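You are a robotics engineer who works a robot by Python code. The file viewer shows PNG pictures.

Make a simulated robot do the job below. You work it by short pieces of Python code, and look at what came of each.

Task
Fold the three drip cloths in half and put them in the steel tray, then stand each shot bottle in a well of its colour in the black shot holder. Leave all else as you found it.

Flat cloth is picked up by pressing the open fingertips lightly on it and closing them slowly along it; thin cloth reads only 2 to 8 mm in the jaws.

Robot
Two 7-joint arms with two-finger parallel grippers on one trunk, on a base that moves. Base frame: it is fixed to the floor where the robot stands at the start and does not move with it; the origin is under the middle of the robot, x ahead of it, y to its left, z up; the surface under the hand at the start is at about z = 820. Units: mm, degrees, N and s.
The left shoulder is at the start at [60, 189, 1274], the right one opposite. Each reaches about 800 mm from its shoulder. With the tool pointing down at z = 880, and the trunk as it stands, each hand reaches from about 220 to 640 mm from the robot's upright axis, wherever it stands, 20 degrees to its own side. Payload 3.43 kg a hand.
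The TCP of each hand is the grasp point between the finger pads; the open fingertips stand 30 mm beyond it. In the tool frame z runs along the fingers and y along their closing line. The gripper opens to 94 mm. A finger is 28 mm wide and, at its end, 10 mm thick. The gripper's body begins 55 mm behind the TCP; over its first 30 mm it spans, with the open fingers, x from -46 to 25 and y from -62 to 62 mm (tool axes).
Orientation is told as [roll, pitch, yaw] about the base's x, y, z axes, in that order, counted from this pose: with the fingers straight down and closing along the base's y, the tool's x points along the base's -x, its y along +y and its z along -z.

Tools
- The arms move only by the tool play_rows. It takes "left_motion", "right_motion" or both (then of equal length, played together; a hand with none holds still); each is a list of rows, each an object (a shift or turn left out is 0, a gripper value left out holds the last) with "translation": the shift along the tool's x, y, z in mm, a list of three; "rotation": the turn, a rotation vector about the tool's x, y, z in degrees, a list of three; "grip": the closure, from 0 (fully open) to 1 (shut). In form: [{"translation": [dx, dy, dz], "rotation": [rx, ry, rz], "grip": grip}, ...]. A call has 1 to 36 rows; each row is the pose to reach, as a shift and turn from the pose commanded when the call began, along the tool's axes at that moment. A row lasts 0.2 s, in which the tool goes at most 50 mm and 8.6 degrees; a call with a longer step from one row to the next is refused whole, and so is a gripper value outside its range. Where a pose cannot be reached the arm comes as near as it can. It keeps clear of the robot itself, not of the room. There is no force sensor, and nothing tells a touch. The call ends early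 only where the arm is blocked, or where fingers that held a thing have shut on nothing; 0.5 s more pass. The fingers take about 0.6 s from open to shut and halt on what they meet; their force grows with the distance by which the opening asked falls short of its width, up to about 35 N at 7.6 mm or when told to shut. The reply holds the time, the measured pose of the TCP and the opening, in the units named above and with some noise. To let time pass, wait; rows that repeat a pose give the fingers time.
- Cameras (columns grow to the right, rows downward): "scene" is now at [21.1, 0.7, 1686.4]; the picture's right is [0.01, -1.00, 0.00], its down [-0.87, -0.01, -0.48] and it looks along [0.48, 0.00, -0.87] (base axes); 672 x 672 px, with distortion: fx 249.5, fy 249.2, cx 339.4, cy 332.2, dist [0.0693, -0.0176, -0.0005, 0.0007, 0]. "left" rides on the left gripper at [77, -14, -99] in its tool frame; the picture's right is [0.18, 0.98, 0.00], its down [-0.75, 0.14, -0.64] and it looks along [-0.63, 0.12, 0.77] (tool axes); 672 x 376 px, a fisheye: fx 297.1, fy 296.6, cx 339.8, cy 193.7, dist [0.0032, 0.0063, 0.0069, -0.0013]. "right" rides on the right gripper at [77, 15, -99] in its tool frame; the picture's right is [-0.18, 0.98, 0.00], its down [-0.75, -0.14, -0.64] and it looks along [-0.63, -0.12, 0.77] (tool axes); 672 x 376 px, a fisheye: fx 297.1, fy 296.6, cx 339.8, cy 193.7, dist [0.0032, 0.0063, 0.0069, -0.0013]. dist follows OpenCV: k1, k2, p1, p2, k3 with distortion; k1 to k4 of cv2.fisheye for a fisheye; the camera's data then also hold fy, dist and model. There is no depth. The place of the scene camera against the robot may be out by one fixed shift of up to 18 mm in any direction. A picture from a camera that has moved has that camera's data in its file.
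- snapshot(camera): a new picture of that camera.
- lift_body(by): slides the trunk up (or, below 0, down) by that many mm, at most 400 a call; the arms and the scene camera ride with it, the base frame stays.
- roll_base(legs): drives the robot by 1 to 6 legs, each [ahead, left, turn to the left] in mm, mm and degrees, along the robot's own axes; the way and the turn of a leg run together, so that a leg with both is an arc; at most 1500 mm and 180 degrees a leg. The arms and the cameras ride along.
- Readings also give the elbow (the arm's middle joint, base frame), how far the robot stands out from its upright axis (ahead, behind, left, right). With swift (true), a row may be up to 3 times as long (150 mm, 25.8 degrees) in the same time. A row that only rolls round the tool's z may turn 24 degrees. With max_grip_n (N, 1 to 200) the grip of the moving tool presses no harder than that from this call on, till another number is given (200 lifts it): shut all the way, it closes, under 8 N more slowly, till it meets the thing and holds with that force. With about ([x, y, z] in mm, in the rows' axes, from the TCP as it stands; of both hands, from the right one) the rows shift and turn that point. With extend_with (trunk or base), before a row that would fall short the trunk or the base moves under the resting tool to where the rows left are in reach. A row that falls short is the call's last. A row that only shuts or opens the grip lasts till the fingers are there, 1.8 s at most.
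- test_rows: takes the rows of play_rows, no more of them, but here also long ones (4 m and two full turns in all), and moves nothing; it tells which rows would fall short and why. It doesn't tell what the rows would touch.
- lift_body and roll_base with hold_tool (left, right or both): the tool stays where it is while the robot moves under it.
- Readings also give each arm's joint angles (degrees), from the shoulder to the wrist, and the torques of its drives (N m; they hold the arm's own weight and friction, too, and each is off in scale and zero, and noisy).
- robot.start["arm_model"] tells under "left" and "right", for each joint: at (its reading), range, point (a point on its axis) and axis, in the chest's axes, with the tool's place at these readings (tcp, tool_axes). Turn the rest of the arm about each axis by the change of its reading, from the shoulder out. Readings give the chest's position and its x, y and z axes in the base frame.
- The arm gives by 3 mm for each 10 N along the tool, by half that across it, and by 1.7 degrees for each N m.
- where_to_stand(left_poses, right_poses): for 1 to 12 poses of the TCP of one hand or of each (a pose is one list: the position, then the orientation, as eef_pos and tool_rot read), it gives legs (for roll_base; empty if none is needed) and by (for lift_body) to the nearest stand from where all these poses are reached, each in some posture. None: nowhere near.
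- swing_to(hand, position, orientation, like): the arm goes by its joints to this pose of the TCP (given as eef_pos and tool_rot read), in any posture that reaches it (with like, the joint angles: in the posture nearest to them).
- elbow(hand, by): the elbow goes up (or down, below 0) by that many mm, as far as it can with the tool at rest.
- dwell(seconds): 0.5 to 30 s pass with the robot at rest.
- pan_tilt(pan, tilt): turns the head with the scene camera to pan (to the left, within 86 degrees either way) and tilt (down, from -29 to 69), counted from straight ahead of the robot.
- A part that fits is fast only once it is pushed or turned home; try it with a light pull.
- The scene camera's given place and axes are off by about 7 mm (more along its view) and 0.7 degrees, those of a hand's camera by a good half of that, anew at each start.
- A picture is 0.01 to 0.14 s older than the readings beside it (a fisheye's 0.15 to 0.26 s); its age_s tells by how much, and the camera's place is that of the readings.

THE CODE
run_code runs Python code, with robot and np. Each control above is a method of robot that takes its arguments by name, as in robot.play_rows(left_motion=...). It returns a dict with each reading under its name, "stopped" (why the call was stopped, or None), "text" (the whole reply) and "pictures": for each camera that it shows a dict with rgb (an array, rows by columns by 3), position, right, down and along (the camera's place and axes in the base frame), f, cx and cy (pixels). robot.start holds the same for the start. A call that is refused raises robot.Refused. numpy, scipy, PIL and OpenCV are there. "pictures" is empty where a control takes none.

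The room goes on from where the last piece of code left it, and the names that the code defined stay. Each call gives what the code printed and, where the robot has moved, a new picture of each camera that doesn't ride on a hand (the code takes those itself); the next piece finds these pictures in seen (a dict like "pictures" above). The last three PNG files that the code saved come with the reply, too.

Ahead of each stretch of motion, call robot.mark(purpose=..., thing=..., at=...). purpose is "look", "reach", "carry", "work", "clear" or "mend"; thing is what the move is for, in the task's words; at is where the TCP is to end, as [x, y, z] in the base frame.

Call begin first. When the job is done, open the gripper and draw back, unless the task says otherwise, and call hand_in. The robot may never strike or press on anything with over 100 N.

Request:
begin()

```text
The code runs in /workdir/runs/start0.
clock: 0.0
left_eef_pos: [468.9, 187.5, 1089.8]
left_tool_rot: [-0.2, 0.0, 0.0]
left_gripper_width: 93.8
left_joint angles: [-0.1, 33.0, 11.4, 100.3, 0.3, 35.3, -0.2]
left_joint torques: [0.16, -14.08, -7.64, -4.18, -0.08, -0.04, 0.1]
left_elbow: [282.0, 187.8, 1497.0]
right_eef_pos: [314.0, -151.8, 1011.5]
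right_tool_rot: [-0.1, 0.5, -0.3]
right_gripper_width: 93.8
right_joint angles: [-8.3, 21.3, 33.5, 122.2, 0.1, 3.4, 8.6]
right_joint torques: [-0.87, -8.5, -6.49, -1.39, 0.08, 0.03, 0.08]
right_elbow: [264.9, -158.9, 1486.0]
trunk travel left (down, up): [-846.0, 144.0]
robot x, y, heading: [-1.3, 0.8, -0.0]
stands out: [520.0, 230.0, 260.0, 260.0]
chest position: [2.1, 0.2, 1273.7]
chest axes: [[1.0, 0.0, -0.0017], [0.0, 1.0, -0.0001], [0.0017, 0.0001, 1.0]]
head pan, tilt: [0.4, 60.9]
at 0 s; pictures: scene
```

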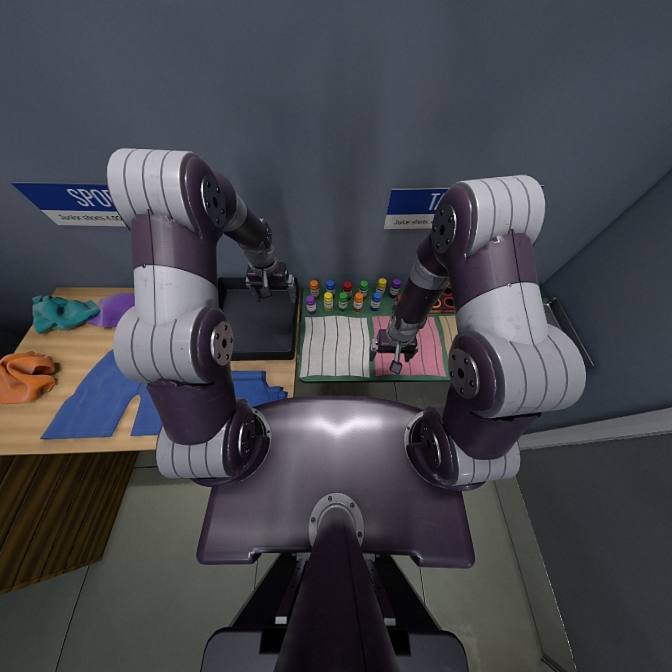

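```python
import cv2, json
from PIL import Image
print(robot.start.keys())
print(robot.start['arm_model'])
P={}
for c in ['scene','left','right']:
    r=robot.snapshot(camera=c)
    P[c]=r['pictures'][c]
    print({k:v for k,v in P[c].items() if k!='rgb'})
Image.fromarray(P['left']['rgb']).resize((1344,752),Image.LANCZOS).save('l.png')
Image.fromarray(P['right']['rgb']).resize((1344,752),Image.LANCZOS).save('r.png')
Image.fromarray(P['scene']['rgb'][250:420,270:620]).resize((1400,680),Image.LANCZOS).save('s.png')
```

```text
dict_keys(['stopped', 'text', 'clock', 'left_eef_pos', 'left_tool_rot', 'left_gripper_width', 'left_joint angles', 'left_joint torques', 'left_elbow', 'right_eef_pos', 'right_tool_rot', 'right_gripper_width', 'right_joint angles', 'right_joint torques', 'right_elbow', 'trunk travel left (down, up)', 'robot x, y, heading', 'stands out', 'chest position', 'chest axes', 'head pan, tilt', 'pictures', 'arm_model'])
{'left': {'at': [-0.09, 32.96, 11.44, 100.25, 0.33, 35.29, -0.19], 'range': [[-129.0, 129.0], [-18.0, 155.0], [-26.0, 95.0], [2.0, 147.0], [-164.0, 164.0], [-115.0, 55.0], [-172.0, 172.0]], 'point': [[58.0, 188.7, -99.5], [57.9, 188.6, 0.5], [144.0, 188.5, 133.9], [279.7, 188.3, 223.3], [358.2, 188.1, 172.9], [464.8, 188.0, 23.0], [465.0, 187.8, -47.0]], 'axis': [[-0.0017, -0.0001, 1.0], [0.0016, 1.0, 0.0001], [0.0016, 1.0, 0.0001], [0.0016, 1.0, 0.0001], [-0.5799, 0.0008, 0.8147], [-0.0031, 1.0, -0.0032], [-0.0027, 0.0032, 1.0]], 'slides': [False, False, False, False, False, False, False], 'tcp': [465.4, 187.3, -182.0], 'tool_axes': [[-1.0, 0.0002, -0.0027], [0.0002, 1.0, -0.0032], [0.0027, -0.0032, -1.0]]}, 'right': {'at': [-8.34, 21.26, 33.48, 122.22, 0.09, 3.41, 8.58], 'range': [[-129.0, 129.0], [-18.0, 155.0], [-26.0, 95.0], [2.0, 147.0],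 [-164.0, 164.0], [-115.0, 55.0], [-172.0, 172.0]], 'point': [[58.0, -189.0, -99.5], [57.9, -189.0, 0.5], [114.6, -180.7, 148.5], [262.5, -159.0, 212.1], [301.5, -153.3, 127.6], [311.4, -151.9, -56.1], [311.1, -151.9, -126.1]], 'axis': [[0.0017, 0.0001, -1.0], [-0.145, 0.9894, -0.0001], [-0.145, 0.9894, -0.0001], [-0.145, 0.9894, -0.0001], [0.0542, 0.0078, -0.9985], [-0.1434, 0.9897, 0.0], [-0.0047, -0.0007, -1.0]], 'slides': [False, False, False, False, False, False, False], 'tcp': [310.5, -152.0, -261.1], 'tool_axes': [[-1.0, 0.0059, 0.0047], [0.0059, 1.0, -0.0007], [-0.0047, -0.0007, -1.0]]}}
{'position': array([2.1100e+01, 7.0000e-01, 1.6864e+03]), 'right': array([ 6.4e-03, -1.0e+00,  1.0e-04]), 'down': array([-0.8747, -0.0057, -0.4846]), 'along': array([ 0.4845,  0.003 , -0.8748]), 'f': 249.5, 'cx': 339.4, 'cy': 332.2, 'fy': 249.2, 'dist': array([ 0.0693, -0.0176, -0.0005,  0.0007,  0.    ]), 'model': 'radial', 'age_s': 0.024}
{'position': array([ 392.3,  173.6, 1190.3]), 'right': array([-0.1821,  0.9832, -0.0027]), 'down': array([0.754 , 0.1414, 0.6416]), 'along': array([ 0.6312,  0.1148, -0.767 ]), 'f': 297.1, 'cx': 339.8, 'cy': 193.7, 'fy': 296.6, 'dist': array([ 0.0032,  0.0063,  0.0069, -0.0013]), 'model': 'fisheye', 'age_s': 0.213}
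{'position': array([ 236.9, -136.3, 1111.9]), 'right': array([ 0.1917,  0.9815, -0.0019]), 'down': array([ 0.7572, -0.1466,  0.6366]), 'along': array([ 0.6244, -0.1233, -0.7712]), 'f': 297.1, 'cx': 339.8, 'cy': 193.7, 'fy': 296.6, 'dist': array([ 0.0032,  0.0063,  0.0069, -0.0013]), 'model': 'fisheye', 'age_s': 0.216}
at 0 s; pictures: l.png, r.png, s.png
```

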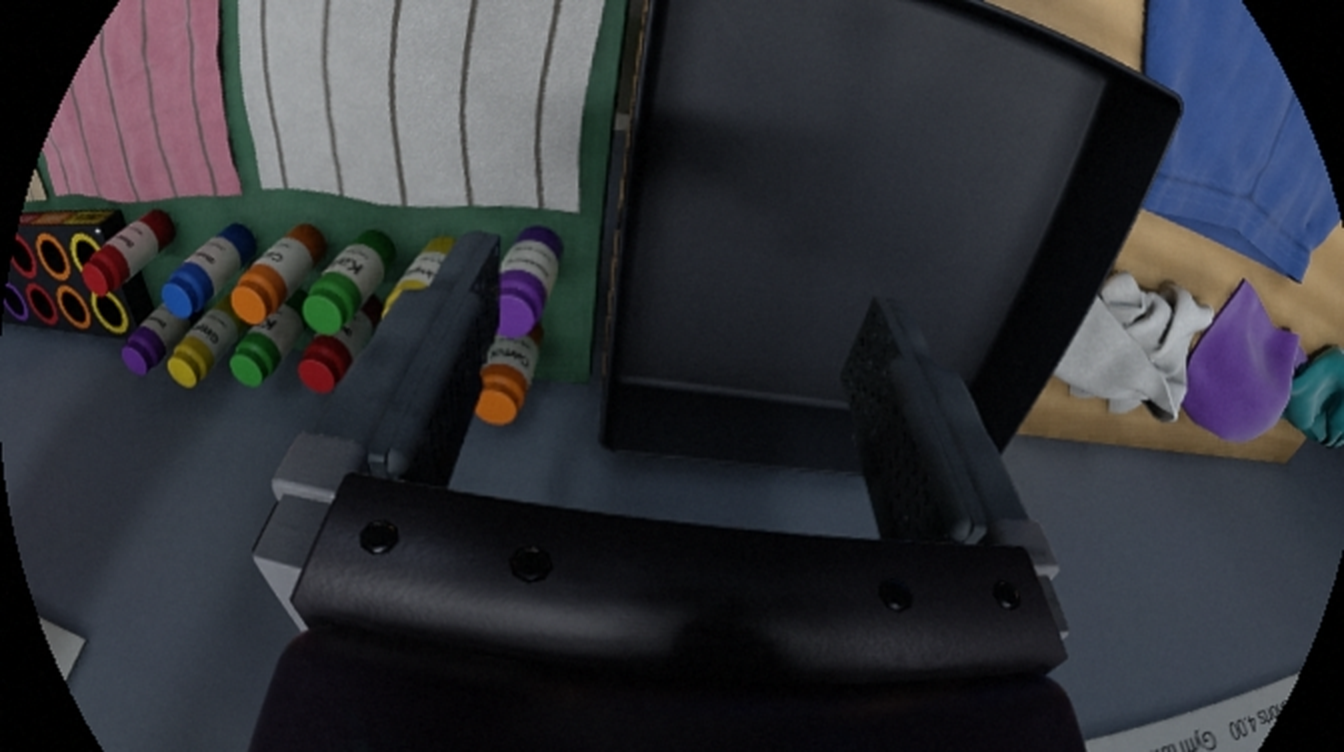

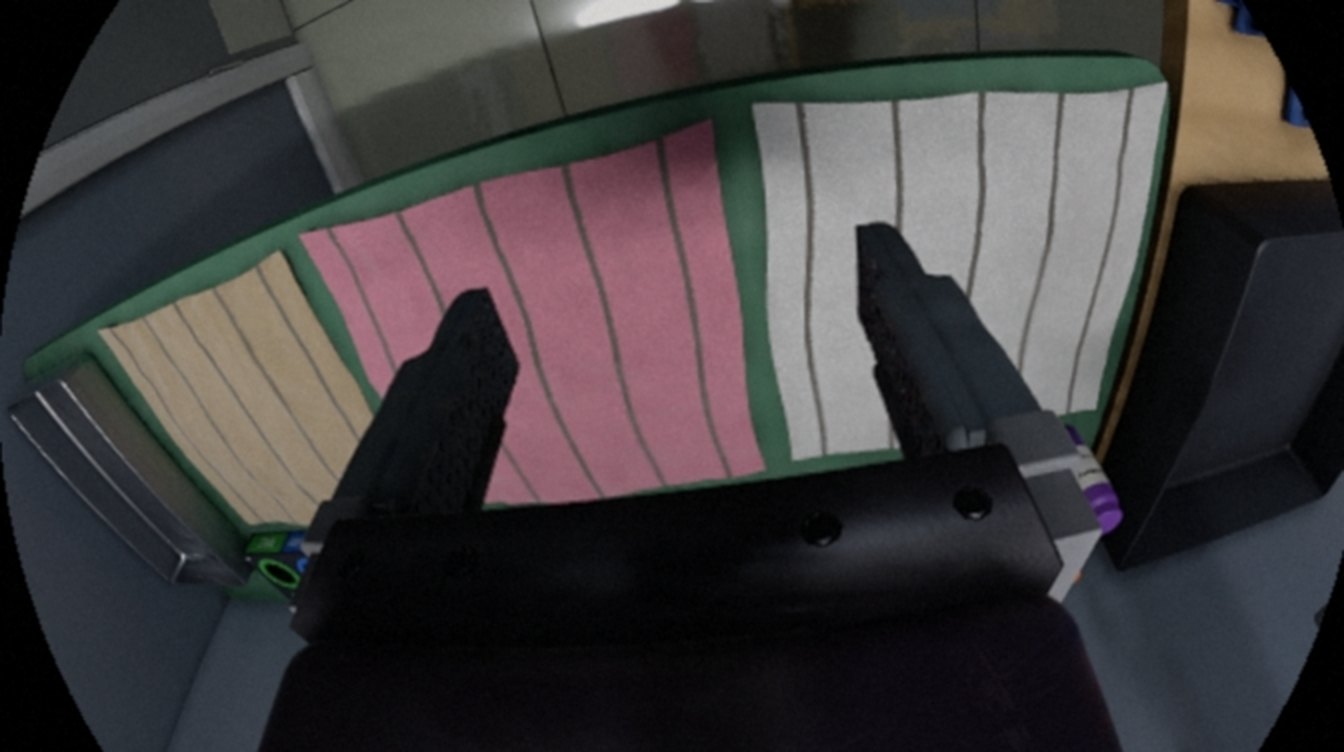

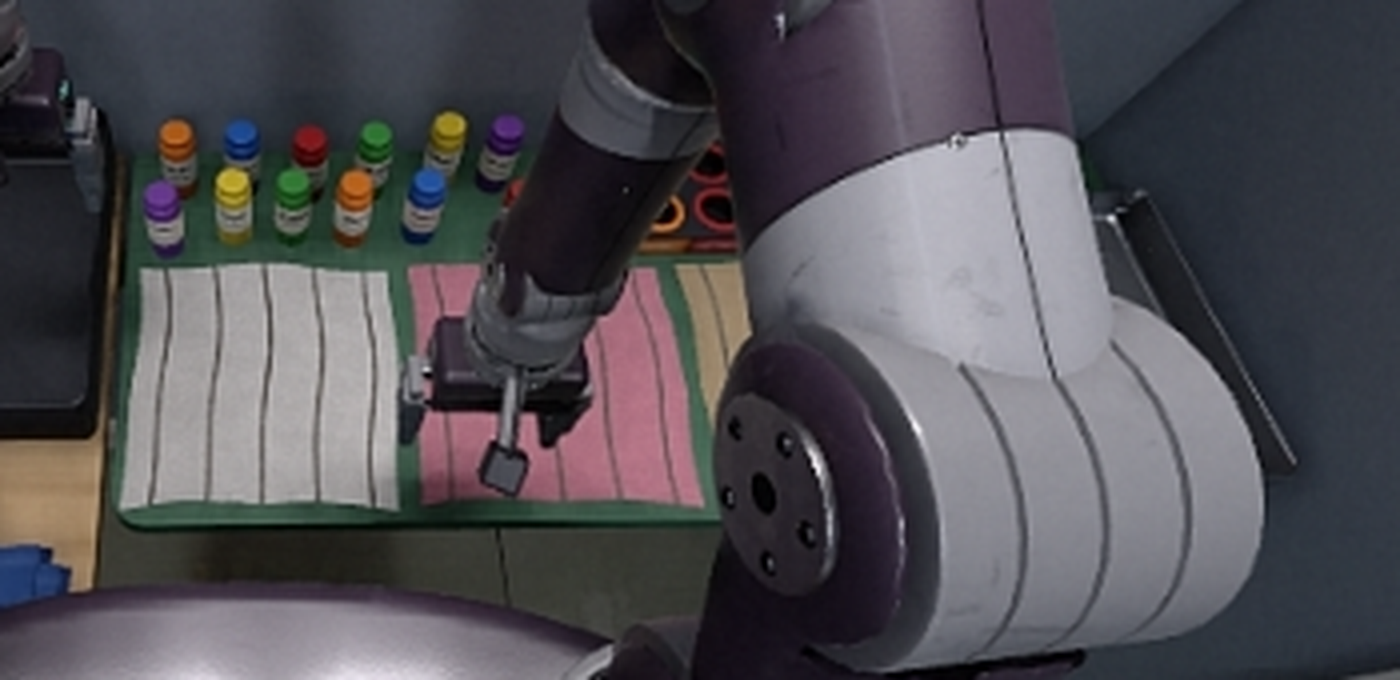

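```python
from scipy.spatial.transform import Rotation as Rot
def Kof(p): return np.array([[p['f'],0,p['cx']],[0,p['fy'],p['cy']],[0,0,1.]])
def Rof(p): return np.array([p['right'],p['down'],p['along']],float)
def ray(p,uv):
    uv=np.array(uv,float).reshape(-1,1,2)
    if p['model']=='fisheye': n=cv2.fisheye.undistortPoints(uv,Kof(p),np.array(p['dist'],float))
    else: n=cv2.undistortPointsIter(uv,Kof(p),np.array(p['dist'],float),None,None,(3,100,1e-9))
    n=n.reshape(-1,2); d=np.c_[n,np.ones(len(n))]@Rof(p)
    return d/np.linalg.norm(d,axis=1)[:,None]
def onz(p,uv,z):
    d=ray(p,uv); t=(z-p['position'][2])/d[:,2]
    return np.squeeze(p['position']+d*t[:,None])
def proj(p,X):
    X=np.array(X,float).reshape(-1,3); c=(X-p['position'])@Rof(p).T
    k=p['dist']
    if p['model']=='fisheye':
        r=np.hypot(c[:,0],c[:,1])+1e-9; th=np.arctan2(r,c[:,2])
        td=th*(1+k[0]*th**2+k[1]*th**4+k[2]*th**6+k[3]*th**8)
        x=c[:,0]/r*td; y=c[:,1]/r*td
    else:
        a=c[:,0]/c[:,2]; b=c[:,1]/c[:,2]; r2=a*a+b*b
        s=1+k[0]*r2+k[1]*r2**2+k[4]*r2**3
        x=a*s+2*k[2]*a*b+k[3]*(r2+2*a*a); y=b*s+k[2]*(r2+2*b*b)+2*k[3]*a*b
    return np.squeeze(np.c_[p['f']*x+p['cx'],p['fy']*y+p['cy']])
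def ortho(p,z,xr,yr,s=1.0,grid=50,gain=1.0):
    xs=np.arange(xr[1],xr[0],-1/s); ys=np.arange(yr[1],yr[0],-1/s)
    X,Y=np.meshgrid(xs,ys,indexing='ij')
    uv=proj(p,np.c_[X.ravel(),Y.ravel(),np.full(X.size,z)]).reshape(X.shape+(2,)).astype(np.float32)
    im=cv2.remap(p['rgb'],uv[...,0],uv[...,1],cv2.INTER_CUBIC)
    if gain!=1: im=(255*(im/255.)**(1/gain)).astype(np.uint8)
    im=np.ascontiguousarray(im)
    if grid:
        ov=im.copy()
        for x in range(int(np.ceil(xr[0]/grid))*grid,int(xr[1]),grid):
            r=int(round((xr[1]-x)*s)); cv2.line(ov,(0,r),(im.shape[1],r),(255,255,0),1); cv2.putText(im,str(x),(2,r-2),0,0.4,(0,255,255),1);cv2.putText(ov,str(x),(2,r-2),0,0.4,(0,255,255),1)
        for y in range(int(np.ceil(yr[0]/grid))*grid,int(yr[1]),grid):
            c=int(round((yr[1]-y)*s)); cv2.line(ov,(c,0),(c,im.shape[0]),(255,255,0),1); cv2.putText(im,str(y),(c+2,12),0,0.4,(0,255,255),1);cv2.putText(ov,str(y),(c+2,12),0,0.4,(0,255,255),1)
        im=cv2.addWeighted(im,0.7,ov,0.3,0)
    return im
def save(im,n): Image.fromarray(im).save(n)
def tri(obs):
    A=np.zeros((3,3));b=np.zeros(3)
    for p,uv in obs:
        d=ray(p,uv)[0];M=np.eye(3)-np.outer(d,d);A+=M;b+=M@p['position']
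    X=np.linalg.solve(A,b)
    return X,[np.round(proj(p,X)-np.array(uv),1) for p,uv in obs]
np.set_printoptions(precision=1,suppress=True)
P0=P
for c in P: save(ortho(P[c],820,(200,750),(-1000,250),1.2,gain=1.3),f'o_{c}.png')
```

```text
at 0 s; pictures: o_scene.png, o_left.png, o_right.png
```

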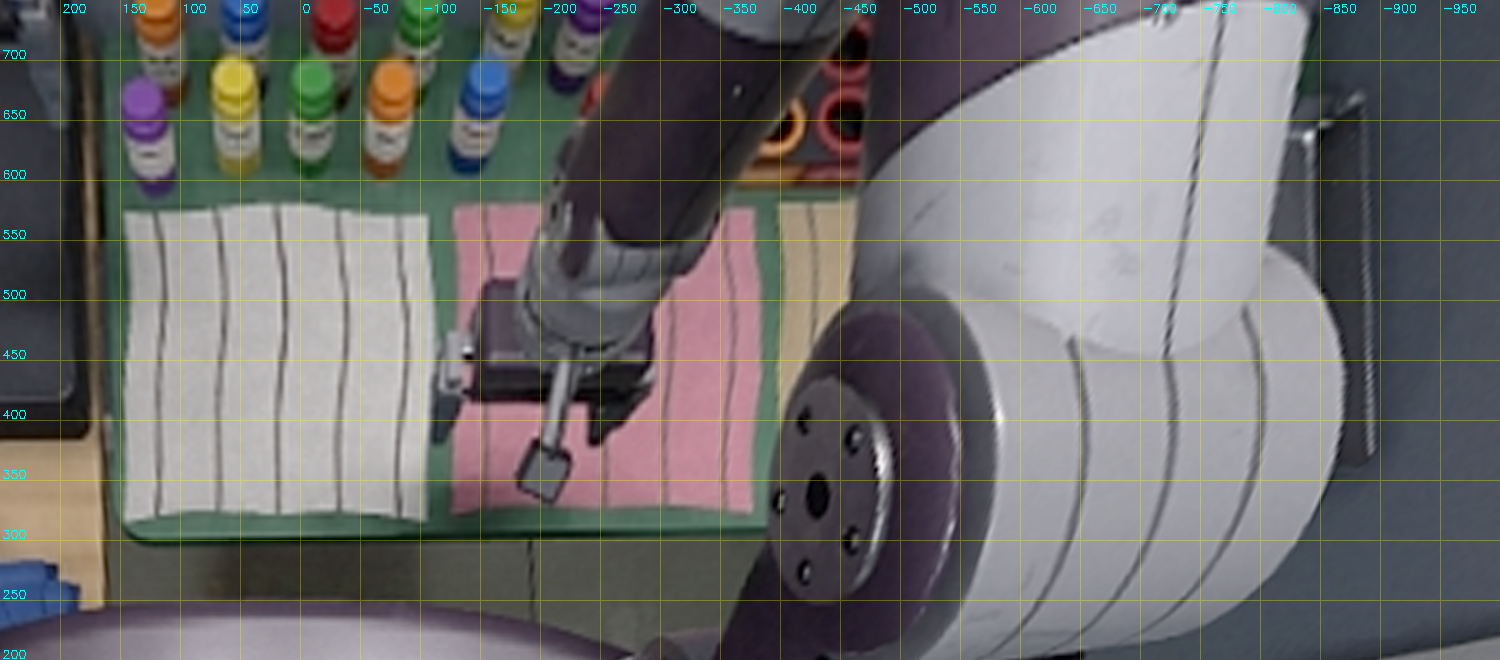

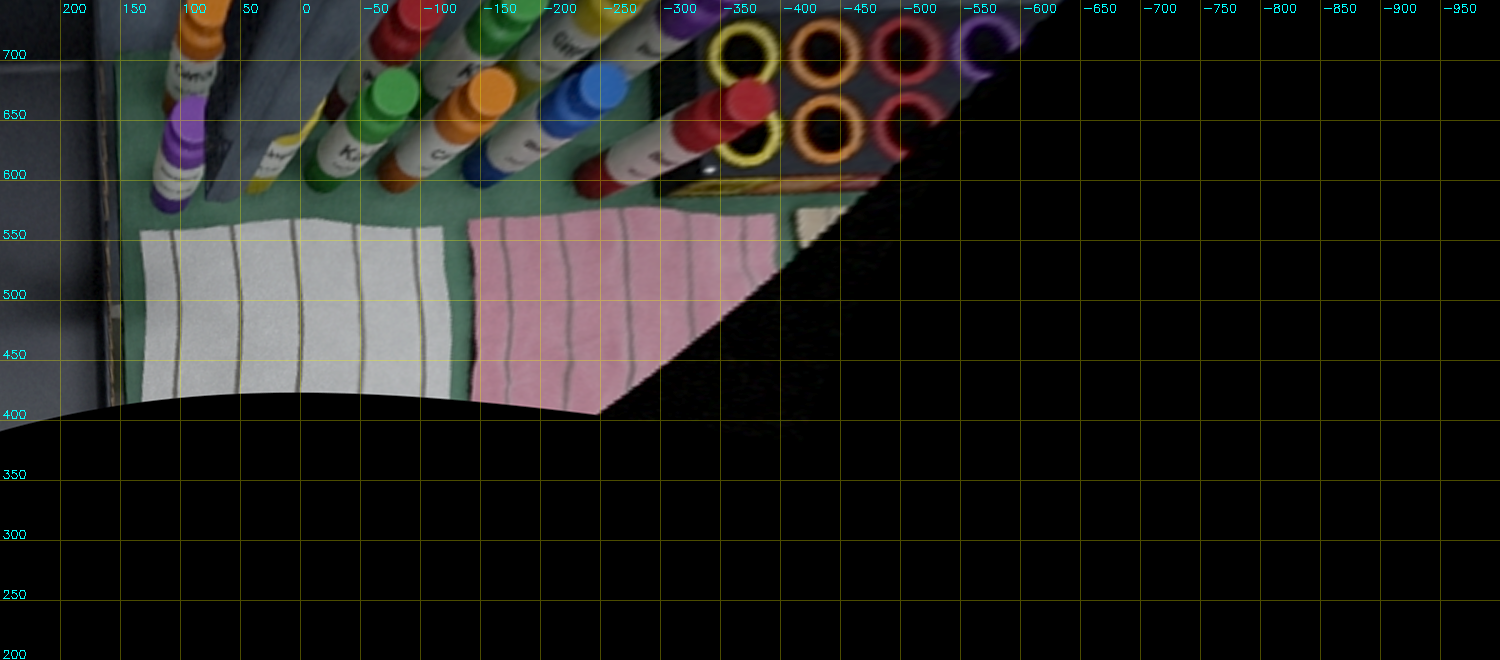

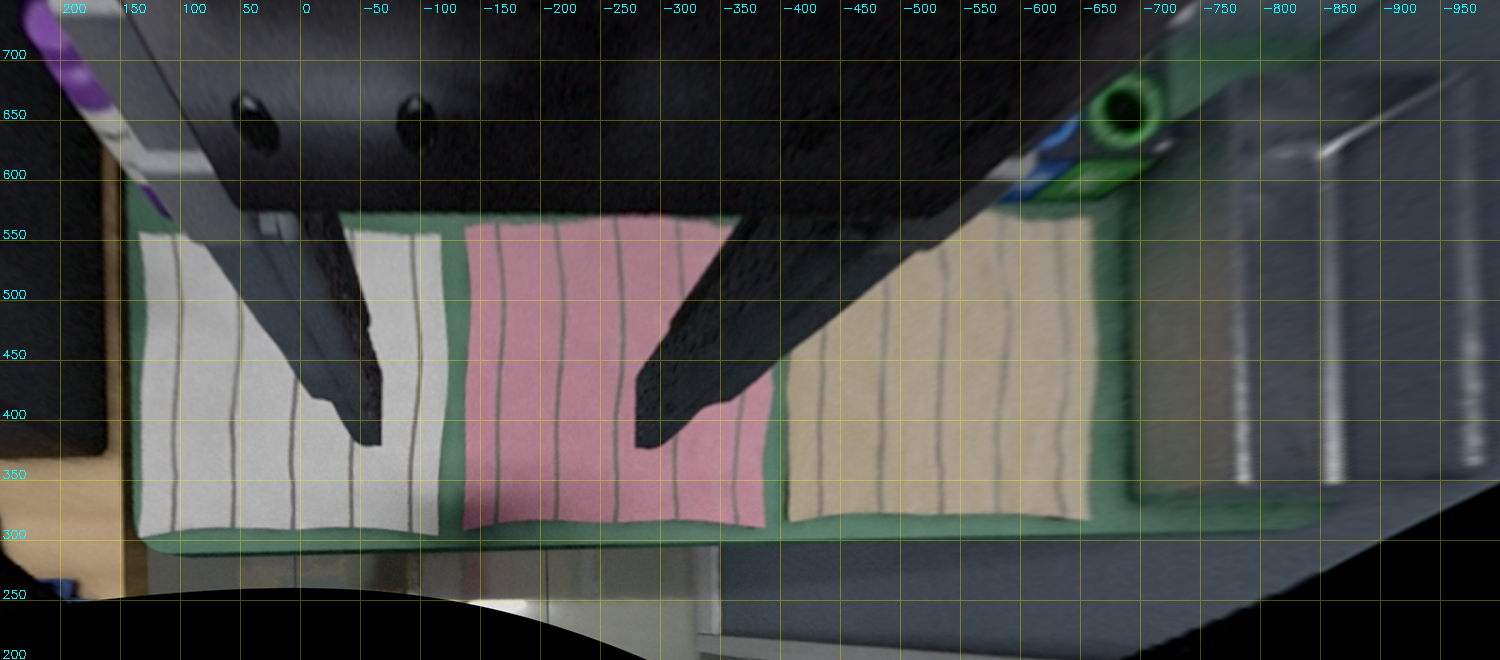

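```python
def crop(p,u0,u1,v0,v1,s=6,gain=1.5,step=10):
    im=p['rgb'][v0:v1,u0:u1]
    im=(255*(im/255.)**(1/gain)).astype(np.uint8)
    im=cv2.resize(im,None,fx=s,fy=s,interpolation=cv2.INTER_CUBIC)
    for u in range(int(np.ceil(u0/step))*step,u1,step):
        c=int((u-u0+0.5)*s); cv2.line(im,(c,0),(c,6),(255,255,0),1)
        if u%(2*step)==0: cv2.putText(im,str(u),(c-12,18),0,0.4,(255,255,0),1)
    for v in range(int(np.ceil(v0/step))*step,v1,step):
        r=int((v-v0+0.5)*s); cv2.line(im,(0,r),(6,r),(255,255,0),1)
        if v%(2*step)==0: cv2.putText(im,str(v),(8,r+4),0,0.4,(255,255,0),1)
    return im
save(crop(P['right'],0,180,140,330,6,1.8),'a.png')
save(crop(P['scene'],500,672,220,460,5,1.8),'b.png')
save(ortho(P['scene'],0,(-800,900),(-1300,1000),0.5,100,1.6),'c.png')
```

```text
at 0 s; pictures: a.png, b.png, c.png
```

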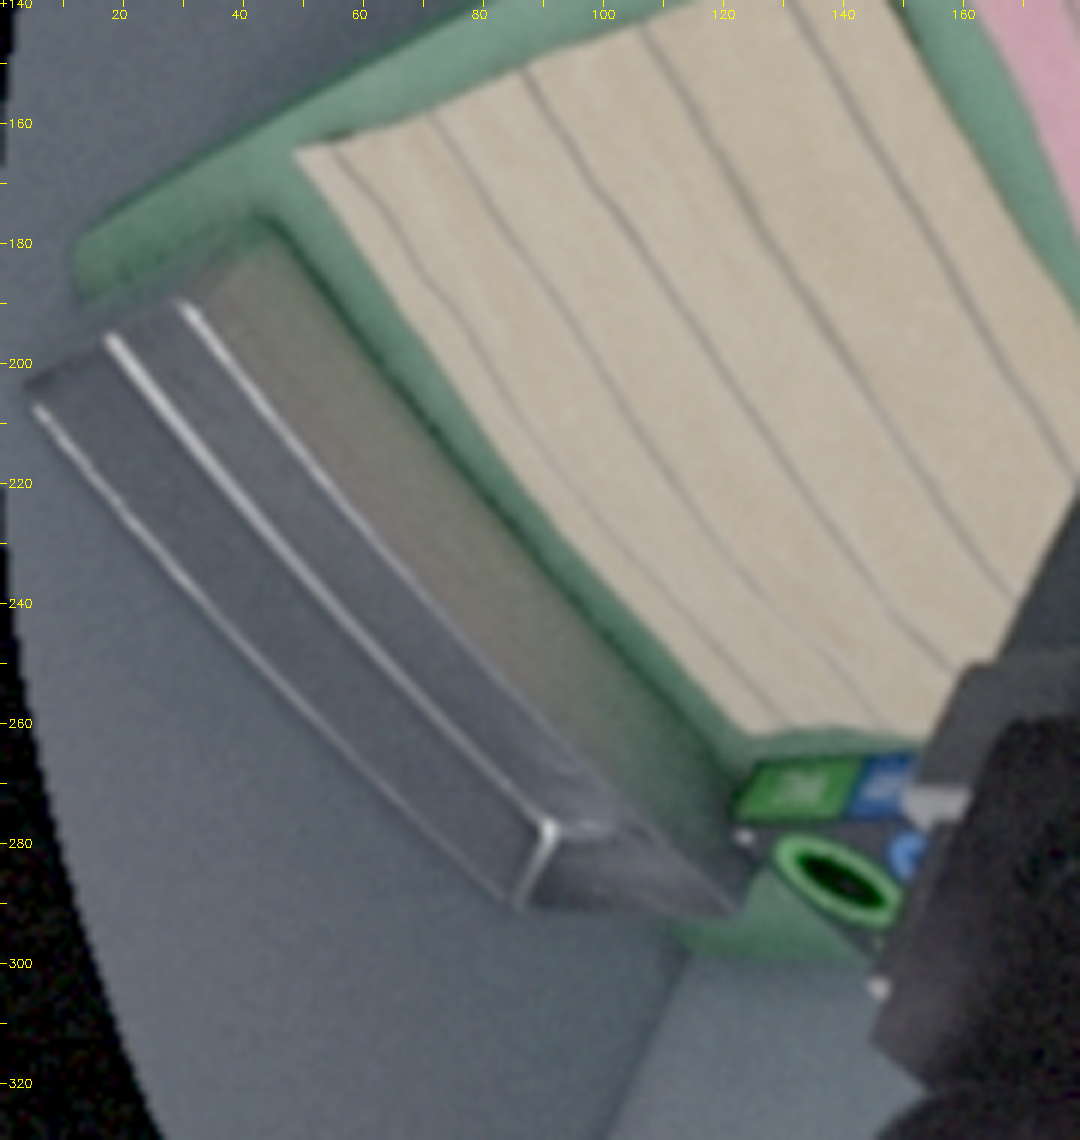

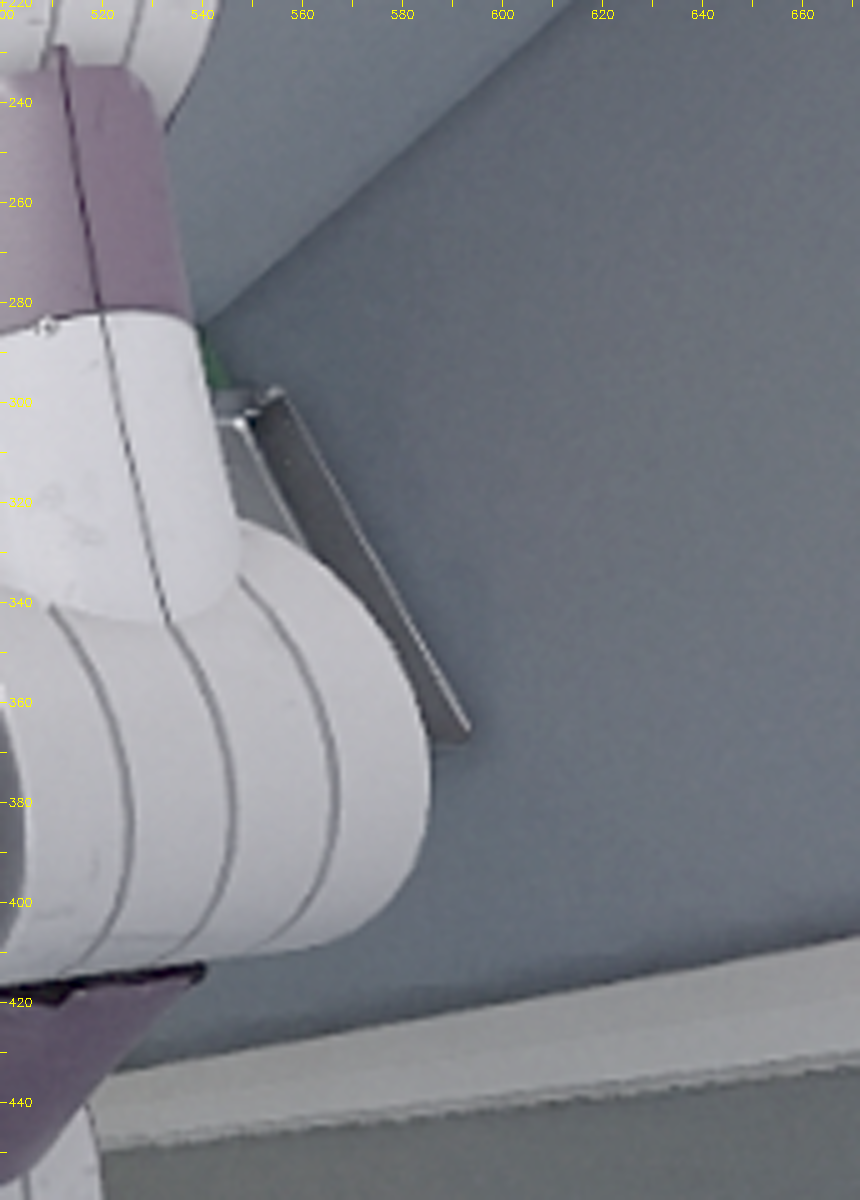

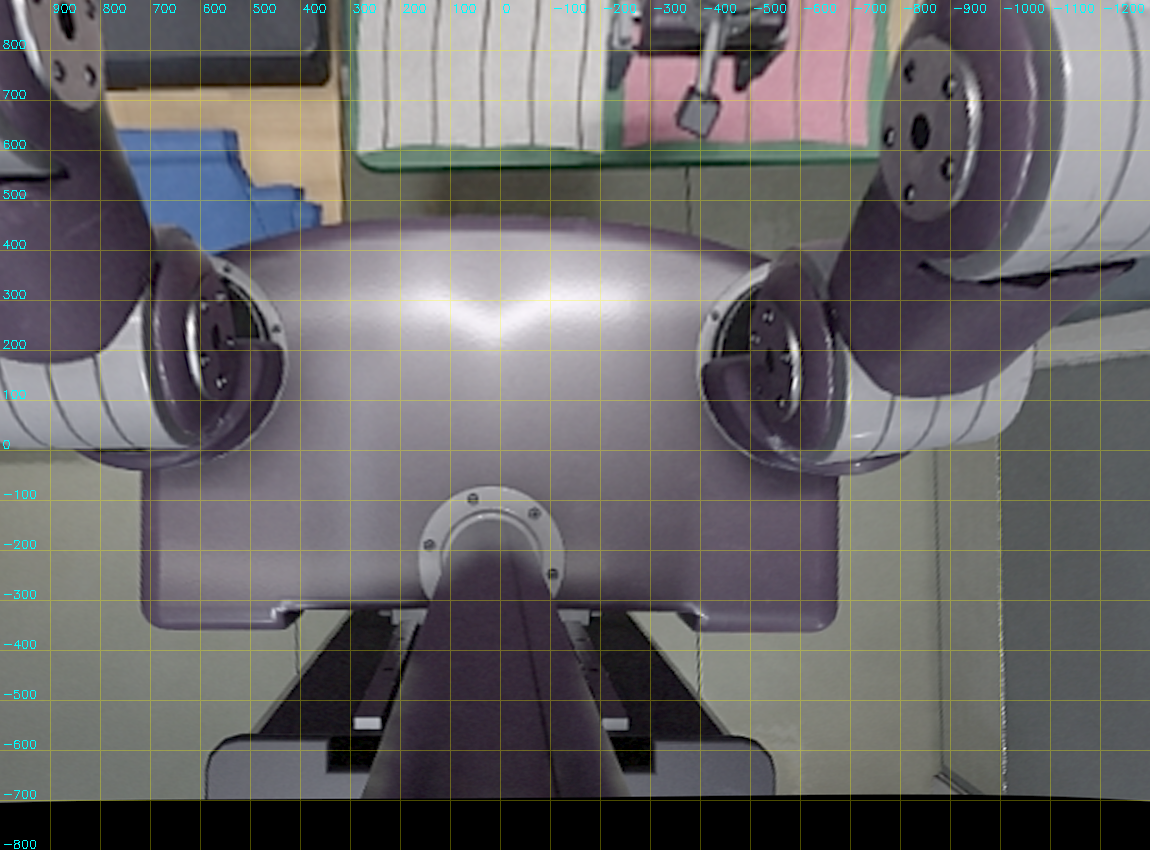

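```python
R_,L_,S_=P['right'],P['left'],P['scene']
for z in [850,860,870,880]:
    print(z)
    print(' R rim', onz(R_,[(29,189.5),(3,204),(85,291),(123,292)],z))
    print(' S rim', onz(S_,[(594.5,366.5),(555.5,297)],z))
print('floor', onz(R_,[(45,176),(17.5,195.5),(91,277.5)],822), onz(S_,[(547.5,304)],822))
print('wallcorner', onz(R_,[(114,299)],820), onz(S_,[(539.5,284.5)],820))
# cloth corners L vs R
cR={'wFR':(396,230),'pFL':(382,234.5),'wFL':(548,204.5)}
cL={'wFR':(131,94),'pFL':(120.5,96.5),'wFL':(289.5,106)}
for k in cR: print(k,tri([(R_,cR[k]),(L_,cL[k])]))
```

```text
850
 R rim [[ 333.7 -722.   850. ]
 [ 339.9 -891.6  850. ]
 [ 644.2 -886.9  850. ]
 [ 638.  -711.8  850. ]]
 S rim [[ 356.1 -863.4  850. ]
 [ 649.7 -854.5  850. ]]
860
 R rim [[ 330.  -699.6  860. ]
 [ 336.  -862.8  860. ]
 [ 628.6 -858.3  860. ]
 [ 622.7 -689.8  860. ]]
 S rim [[ 352.1 -853.   860. ]
 [ 642.2 -844.2  860. ]]
870
 R rim [[ 326.3 -677.3  870. ]
 [ 332.1 -833.9  870. ]
 [ 613.1 -829.6  870. ]
 [ 607.4 -667.8  870. ]]
 S rim [[ 348.1 -842.7  870. ]
 [ 634.7 -834.   870. ]]
880
 R rim [[ 322.6 -654.9  880. ]
 [ 328.1 -805.1  880. ]
 [ 597.5 -801.   880. ]
 [ 592.1 -645.9  880. ]]
 S rim [[ 344.1 -832.4  880. ]
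 [ 627.2 -823.8  880. ]]
floor [[ 332.1 -688.5  822. ]
 [ 346.1 -857.   822. ]
 [ 621.9 -851.9  822. ]] [ 635.8 -839.   822. ]
wallcorner [ 721.8 -857.9  820. ] [ 738.6 -846.6  820. ]
wFR (array([ 560.8, -117.1,  817.6]), [array([-0.4,  1.3]), array([ 0.8, -1.1])])
pFL (array([ 565.2, -138.4,  818.7]), [array([-0.5,  1.4]), array([ 0.9, -1.2])])
wFL (array([557.2, 134.8, 820.9]), [array([-0.1,  0.3]), array([ 0.2, -0.3])])
at 0 s; pictures: none, as the robot has not moved
```

```python
import time
R0=np.diag([-1.,1,-1])
def RM(rpy): return Rot.from_euler('xyz',rpy,degrees=True).as_matrix()@R0
def RPY(R): return Rot.from_matrix(R@R0).as_euler('xyz',degrees=True)
def tiltx(a,yaw): return Rot.from_euler('x',a,degrees=True).as_matrix()@RM([0,0,yaw])
r=robot.snapshot(camera='scene'); print(r.keys()); print(r['text'])
CMD={}
def sync(r,hands=('left','right')):
    for h in hands: CMD[h]=[np.array(r[h+'_eef_pos'],float),RM(r[h+'_tool_rot'])]
sync(robot.start)
GR={'left':0.,'right':0.}
def g_of(w): return float(np.clip(1-w/94.,0,1))
def mkrows(h,poses):
    p0,Rc=CMD[h]; rows=[]
    for p,R,g in poses:
        row={'translation':[float(v) for v in Rc.T@(np.array(p)-p0)],'rotation':[float(v) for v in Rot.from_matrix(Rc.T@R).as_rotvec(degrees=True)]}
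        if g is not None: row['grip']=float(g)
        rows.append(row)
    return rows
def slerp(Ra,Rb,t): return Ra@Rot.from_rotvec(Rot.from_matrix(Ra.T@Rb).as_rotvec()*t).as_matrix()
def show(r,hands=('left','right')):
    print('t',r['clock'],'stopped',r['stopped'])
    for h in hands:
        print(h,'pos',r[h+'_eef_pos'],'cmd',CMD[h][0],'rot',r[h+'_tool_rot'],'w',r[h+'_gripper_width'])
        print('   q',r[h+'_joint angles'],'tq',r[h+'_joint torques'])
    print('chest',r['chest position'],'base',r['robot x, y, heading'])
def test(L=None,Rr=None):
    kw={}
    if L: kw['left_motion']=mkrows('left',L)
    if Rr: kw['right_motion']=mkrows('right',Rr)
    t=robot.test_rows(**kw); print(t['text']); return t
for yl in (-90,90):
    test([((433,92,910),RM([0,0,yl]),None),((433,92,848),RM([0,0,yl]),None),((433,92,1000),RM([0,0,yl]),None)],
         [((433,-84,910),RM([0,0,90]),None),((433,-84,848),RM([0,0,90]),None),((433,-84,1000),RM([0,0,90]),None)])
save(ortho(P['scene'],820,(-500,800),(-300,1400),0.7,100,1.4),'c.png')
```

```text
dict_keys(['stopped', 'text', 'taken', 'pictures'])
taken
every row is in reach
every row is in reach
at 0 s; pictures: scene, c.png
```

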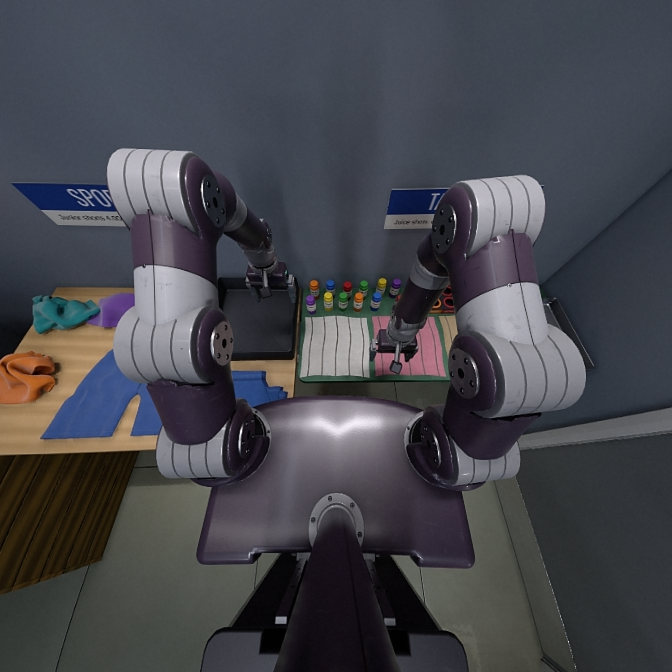

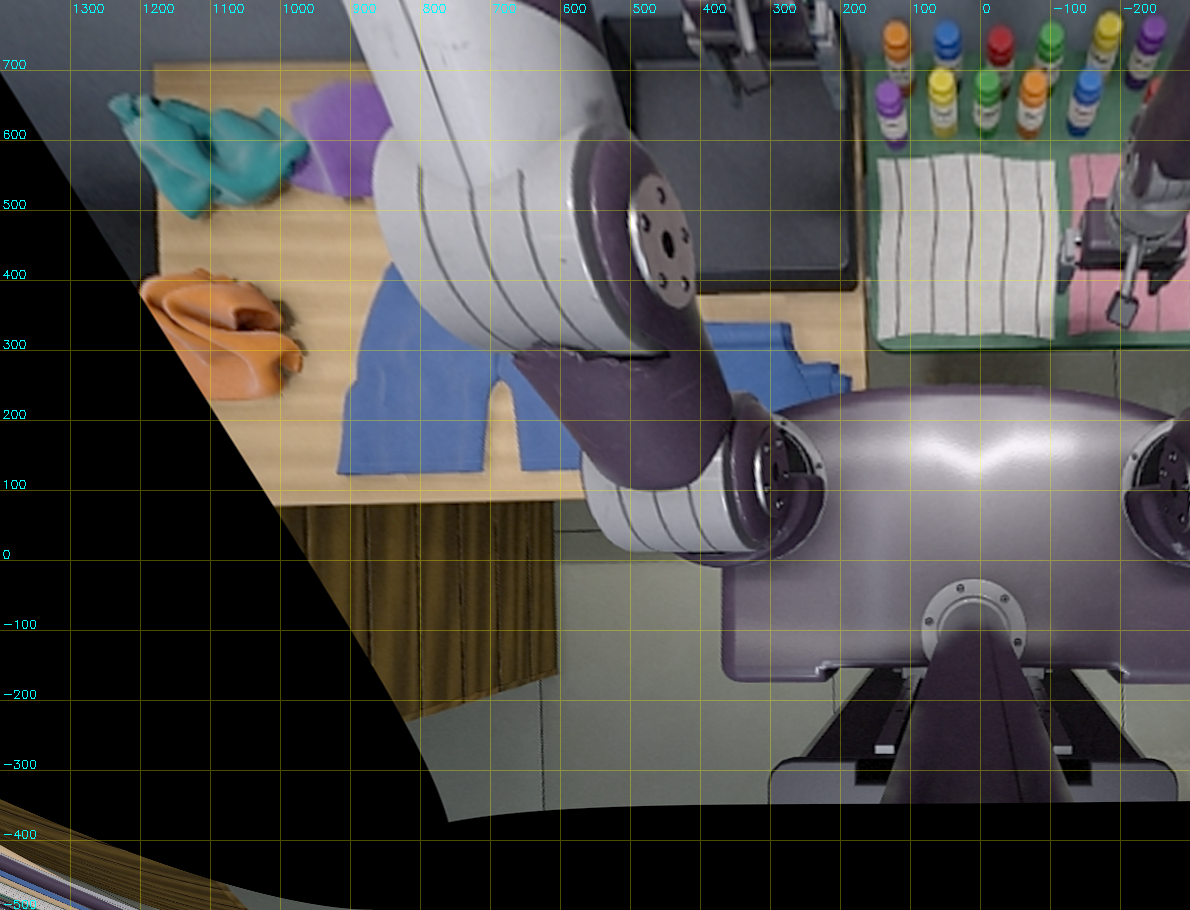

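```python
print('bin far right rim',tri([(L_,(301,222)),(R_,(560,283))]))
print('bin rim from R', [onz(R_,(630,119.5),z) for z in (880,900,920)])
# scene offset estimate from cloth corners
save(crop(S_,295,410,270,325,10,1.2,5),'a.png')
save(crop(L_,0,310,85,225,4,1.4,10),'b.png')
from scipy.optimize import least_squares
AM=robot.start['arm_model']
def fk(h,q):
    m=AM[h]; T=np.eye(4); pts=[]
    for i in range(7):
        a=np.array(m['axis'][i]);a=a/np.linalg.norm(a);p=np.array(m['point'][i])
        pts.append(T[:3,:3]@p+T[:3,3])
        Ri=Rot.from_rotvec(a*np.radians(q[i]-m['at'][i])).as_matrix()
        Ti=np.eye(4);Ti[:3,:3]=Ri;Ti[:3,3]=p-Ri@p;T=T@Ti
    return T[:3,:3]@np.array(m['tcp'])+T[:3,3],T[:3,:3]@np.array(m['tool_axes']).T,np.array(pts)
def ik(h,p,R,stand,cz=1274,q0=None):
    Rb=Rot.from_euler('z',stand[2],degrees=True).as_matrix(); o=np.array([stand[0],stand[1],cz])+Rb@np.array([3.4,0,0])
    pl=Rb.T@(np.array(p)-o); Rl=Rb.T@R
    rg=np.array(AM[h]['range']); q0=np.clip(np.array(AM[h]['at'] if q0 is None else q0,float),rg[:,0]+.1,rg[:,1]-.1)
    def f(q):
        a,b,_=fk(h,q); return np.r_[a-pl,200*Rot.from_matrix(b.T@Rl).as_rotvec(),0.01*(q-q0)]
    s=least_squares(f,q0,bounds=(rg[:,0],rg[:,1]))
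    return s.x,np.linalg.norm(s.fun[:6]),fk(h,s.x)[2]@Rb.T+o
def segd(A,B):
    t=np.linspace(0,1,15)[:,None]
    a=np.vstack([A[i]+(A[i+1]-A[i])*t for i in range(2,6)]); b=np.vstack([B[i]+(B[i+1]-B[i])*t for i in range(2,6)])
    return np.min(np.linalg.norm(a[:,None]-b[None],axis=2))
def evalstand(st,yl,cz=1274):
    print('stand',st,yl)
    S=[('beige',(532,-533,848),RM([0,0,yl]),(356,-533,848),RM([0,0,0])),
       ('beigeUp',(545,-533,1000),RM([0,0,yl]),(369,-533,1000),RM([0,0,0])),
       ('trayHi',(566,-810,950),tiltx(-25,yl),(390,-810,950),tiltx(-25,0)),
       ('trayLo',(566,-725,858),tiltx(-30,yl),(390,-725,858),tiltx(-30,0)),
       ('pink45',(502,-330,1000),RM([0,0,yl+45]),(378,-454,1000),RM([0,0,45])),
       ('pink',(440,-175,848),RM([0,0,yl+90]),(440,-351,848),RM([0,0,90]))]
    ql=[-20,33,11,100,0,35,0 ];qr=None
    if yl: ql[6]=-120
    for n,pl,Rl,pr,Rr in S:
        ql,el,A=ik('left',pl,Rl,st,cz,ql); qr,er,B=ik('right',pr,Rr,st,cz,qr)
        print(n,'L',ql.round(),round(el,1),'R',qr.round(),round(er,1),'d',round(segd(A,B)))
print(tiltx(-30,0)[:,2])
for st in [(100,-470,-30),(90,-480,-25),(110,-450,-35)]:
    evalstand(st,-180)
evalstand((100,-470,-30),0)
```

```text
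bin far right rim (array([695.7, 174.3, 893.1]), [array([ 1.1, -1.5]), array([-0.4,  1.4])])
bin rim from R [array([378.6, 181.5, 880. ]), array([366.4, 154. , 900. ]), array([354.1, 126.6, 920. ])]
[ 0.  -0.5 -0.9]
stand (100, -470, -30) -180
beige L [  -5.   62.   26.   90.    0.    2. -146.] 0.0 R [-54.  60.  28.  93.  -3.  -1.  26.] 0.0 d 122
beigeUp L [  -3.   38.   20.  106.    0.   16. -147.] 0.0 R [-53.  35.  22. 110.   0.  13.  23.] 0.0 d 138
trayHi L [ -20.   67.   15.   61.   42.   24. -167.] 0.0 R [-20.  28.  59.  78. -69.  26.  56.] 0.0 d 158
trayLo L [ -13.   60.   75.    2.   43.   30. -172.] 8.4 R [-37.  48.  61.  62. -68.  32.  72.] 0.0 d 131
pink45 L [  32.  -12.   84.   88.   -0.   20. -137.] 0.0 R [-63.  20.  58.  72.   0.  30. -12.] 0.0 d 170
pink L [  70.   31.   78.   71.    6.   -1. -137.] 0.0 R [-69.  75.  30.  37.   0.  39. -51.] 0.0 d 176
stand (90, -480, -25) -180
beige L [  -8.   64.   23.   87.    0.    6. -147.] 0.0 R [-51.  60.  28.  93.  -2.  -2.  29.] 0.0 d 116
beigeUp L [  -7.   40.   18.  103.    0.   19. -148.] 0.0 R [-50.  35.  22. 110.   0.  13.  25.] 0.0 d 134
trayHi L [ -24.   72.    9.   59.   38.   27. -164.] 0.0 R [-17.  26.  61.  79. -69.  27.  58.] 0.0 d 152
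trayLo L [ -16.   65.   68.    2.   42.   32. -172.] 6.8 R [-35.  47.  62.  62. -67.  32.  74.] 0.0 d 126
pink45 L [  26.   -8.   82.   83.   -0.   23. -136.] 0.0 R [-61.  20.  58.  71.   0.  30. -10.] 0.0 d 169
pink L [  62.   28.   86.   60.   -1.    6. -126.] 0.0 R [-66.  75.  30.  36.   0.  39. -49.] 0.0 d 176
stand (110, -450, -35) -180
beige L [  -3.   61.   28.   92.  -11.   -0. -131.] 0.0 R [-54.  59.  30.  93.  -2.  -2.  22.] 0.0 d 129
beigeUp L [  -1.   36.   22.  109.    0.   14. -144.] 0.0 R [-54.  34.  24. 110.   0.  13.  18.] 0.0 d 145
trayHi L [ -18.   64.   18.   62.   44.   22. -166.] 0.0 R [-21.  29.  59.  76. -68.  26.  51.] 0.0 d 163
trayLo L [ -10.   58.   79.    2.   45.   28. -172.] 7.4 R [-38.  48.  63.  59. -69.  32.  70.] 0.0 d 139
pink45 L [  35.  -15.   84.   94.   -0.   17. -135.] 0.0 R [-65.  18.  60.  72.   0.  30. -15.] 0.0 d 172
pink L [  77.   26.   87.   69.    4.   -1. -136.] 0.0 R [-72.  72.  34.  38.   0.  37. -53.] 0.0 d 176
stand (100, -470, -30) 0
beige L [-5. 63. 24. 91.  1.  2. 34.] 0.0 R [-54.  60.  28.  93.  -3.  -1.  26.] 0.0 d 122
beigeUp L [ -3.  38.  19. 107.   0.  16.  33.] 0.0 R [-53.  35.  22. 110.   0.  13.  23.] 0.0 d 138
trayHi L [-20.  67.  13.  62.  43.  23.  13.] 0.0 R [-20.  28.  59.  78. -69.  26.  56.] 0.0 d 159
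trayLo L [-12.  61.  53.  39.  74.  23. -26.] 0.0 R [-37.  48.  61.  62. -68.  32.  72.] 0.0 d 143
pink45 L [ 32.   5.  62. 103.  -0.  10.  44.] 0.0 R [-63.  20.  58.  72.   0.  30. -12.] 0.0 d 174
pink L [70. 37. 68. 80.  1. -5. 49.] 0.0 R [-69.  75.  30.  37.   0.  39. -51.] 0.0 d 176
at 0 s; pictures: a.png, b.png
```

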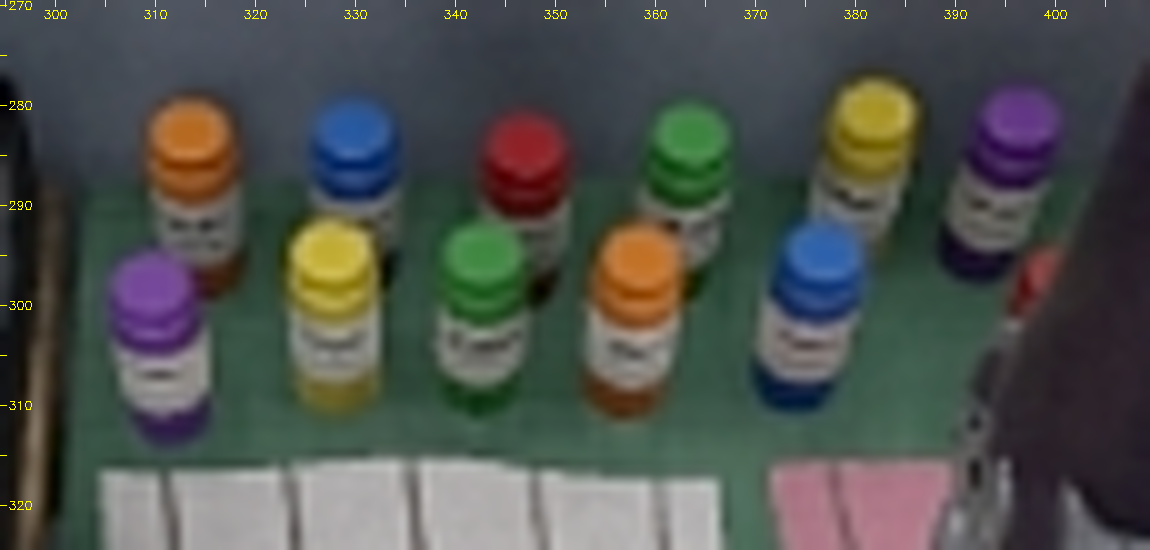

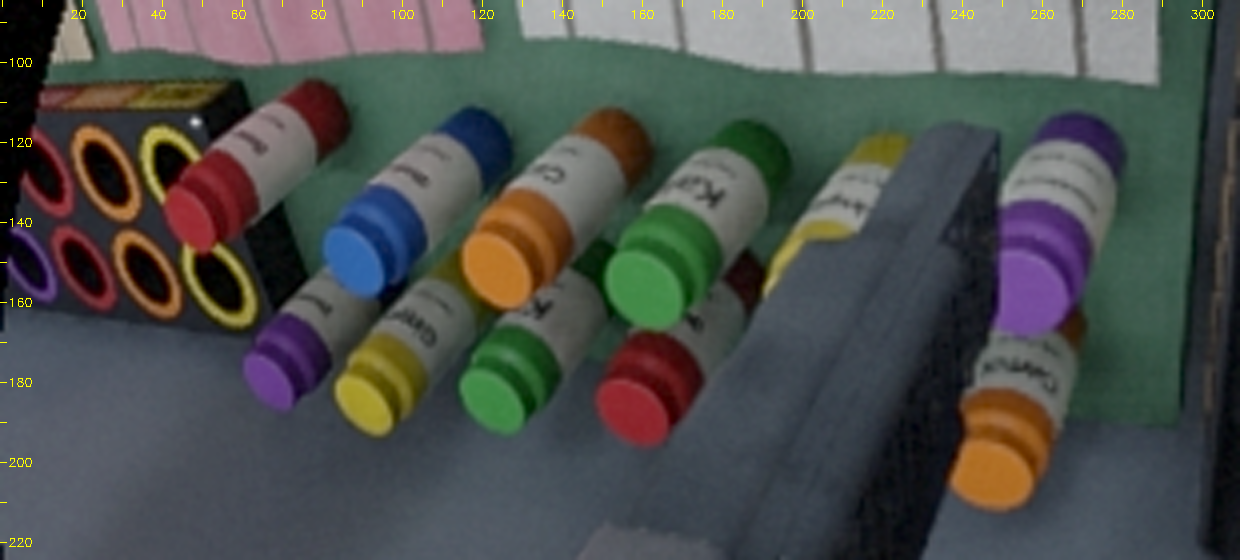

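```python
def ease(n):
    t=np.arange(1,n+1)/n
    return 0.5*t+0.5*(3*t**2-2*t**3)
def nsteps(pa,Ra,pb,Rb,v=38,w=6.5):
    return max(1,int(np.ceil(max(np.linalg.norm(np.array(pb)-pa)/v,np.degrees(Rot.from_matrix(Ra.T@Rb).magnitude())/w))))
def line(pa,Ra,pb,Rb,n,ga=None,gb=None,e=True):
    pa=np.array(pa,float);pb=np.array(pb,float)
    ts=ease(n) if e else np.arange(1,n+1)/n
    return [(pa+(pb-pa)*t,slerp(Ra,Rb,t),None if gb is None else (gb if ga is None else ga+(gb-ga)*t)) for t in ts]
LOG=[]
def play(L=None,Rr=None,quiet=False,**kw):
    if L: kw['left_motion']=mkrows('left',L)
    if Rr: kw['right_motion']=mkrows('right',Rr)
    r=robot.play_rows(**kw)
    for h,M in (('left',L),('right',Rr)):
        if M:
            CMD[h]=[np.array(M[-1][0],float),M[-1][1]]
            gs=[m[2] for m in M if m[2] is not None]
            if gs: GR[h]=gs[-1]
    if r['stopped']: print('STOPPED',r['text'])
    if not quiet: show(r,[h for h,M in (('left',L),('right',Rr)) if M])
    LOG.append(r); return r
def snap(*cs): return [robot.snapshot(camera=c)['pictures'][c] for c in cs]
def big(p,n,s=2,gain=1.2): save(cv2.resize((255*(p['rgb']/255.)**(1/gain)).astype(np.uint8),None,fx=s,fy=s,interpolation=cv2.INTER_CUBIC),n)
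R90=RM([0,0,90])
robot.mark(purpose='reach',thing='white drip cloth',at=[433,96,895])
n=14
L=line(*CMD['left'],(433,96,895),R90,n,0,g_of(60)); Rr=line(*CMD['right'],(433,-88,895),R90,n,0,g_of(60))
r=play(L,Rr)
print(r['text']); print(r['pictures'].keys())
L1,R1=snap('left','right')
big(L1,'l.png');big(R1,'r.png')
save(np.hstack([ortho(L1,820,(270,620),(-180,200),2),ortho(R1,820,(270,620),(-180,200),2)]),'a.png')
```

```text
t 4.0 stopped None
left pos [432.6, 96.0, 896.3] cmd [433.  96. 895.] rot [0.0, 0.0, 89.9] w 59.8
   q [-14.1, 56.0, 22.5, 90.1, -0.2, 11.3, 104.2] tq [-0.11, -16.09, -6.95, -2.54, -0.12, 0.02, 0.11]
right pos [432.1, -88.1, 896.0] cmd [433. -88. 895.] rot [0.1, -0.2, 90.0] w 59.8
   q [-15.1, 55.7, 23.3, 89.1, 0.8, 11.7, -75.7] tq [-0.92, -13.01, -7.88, -2.4, 0.04, 0.04, 0.09]
chest [2.6, -0.0, 1274.0] base [-1.3, 0.8, -0.0]
clock: 4.0
left_eef_pos: [432.6, 96.0, 896.3]
left_tool_rot: [0.0, 0.0, 89.9]
left_gripper_width: 59.8
left_joint angles: [-14.1, 56.0, 22.5, 90.1, -0.2, 11.3, 104.2]
left_joint torques: [-0.11, -16.09, -6.95, -2.54, -0.12, 0.02, 0.11]
left_elbow: [345.0, 116.9, 1361.1]
right_eef_pos: [432.1, -88.1, 896.0]
right_tool_rot: [0.1, -0.2, 90.0]
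right_gripper_width: 59.8
right_joint angles: [-15.1, 55.7, 23.3, 89.1, 0.8, 11.7, -75.7]
right_joint torques: [-0.92, -13.01, -7.88, -2.4, 0.04, 0.04, 0.09]
right_elbow: [342.9, -111.9, 1360.1]
left joints allow a turn about the tool's z of: [270.0, -60.0]
right joints allow a turn about the tool's z of: [240.0, -90.0]
trunk travel left (down, up): [-846.0, 144.0]
robot x, y, heading: [-1.3, 0.8, -0.0]
stands out: [480.0, 230.0, 270.0, 270.0]
chest position: [2.6, -0.0, 1274.0]
chest axes: [[1.0, 0.0, -0.0021], [0.0, 1.0, -0.0001], [0.0021, 0.0001, 1.0]]
head pan, tilt: [0.4, 60.9]
dict_keys([])
at 4 s; pictures: scene, l.png, r.png, a.png
```

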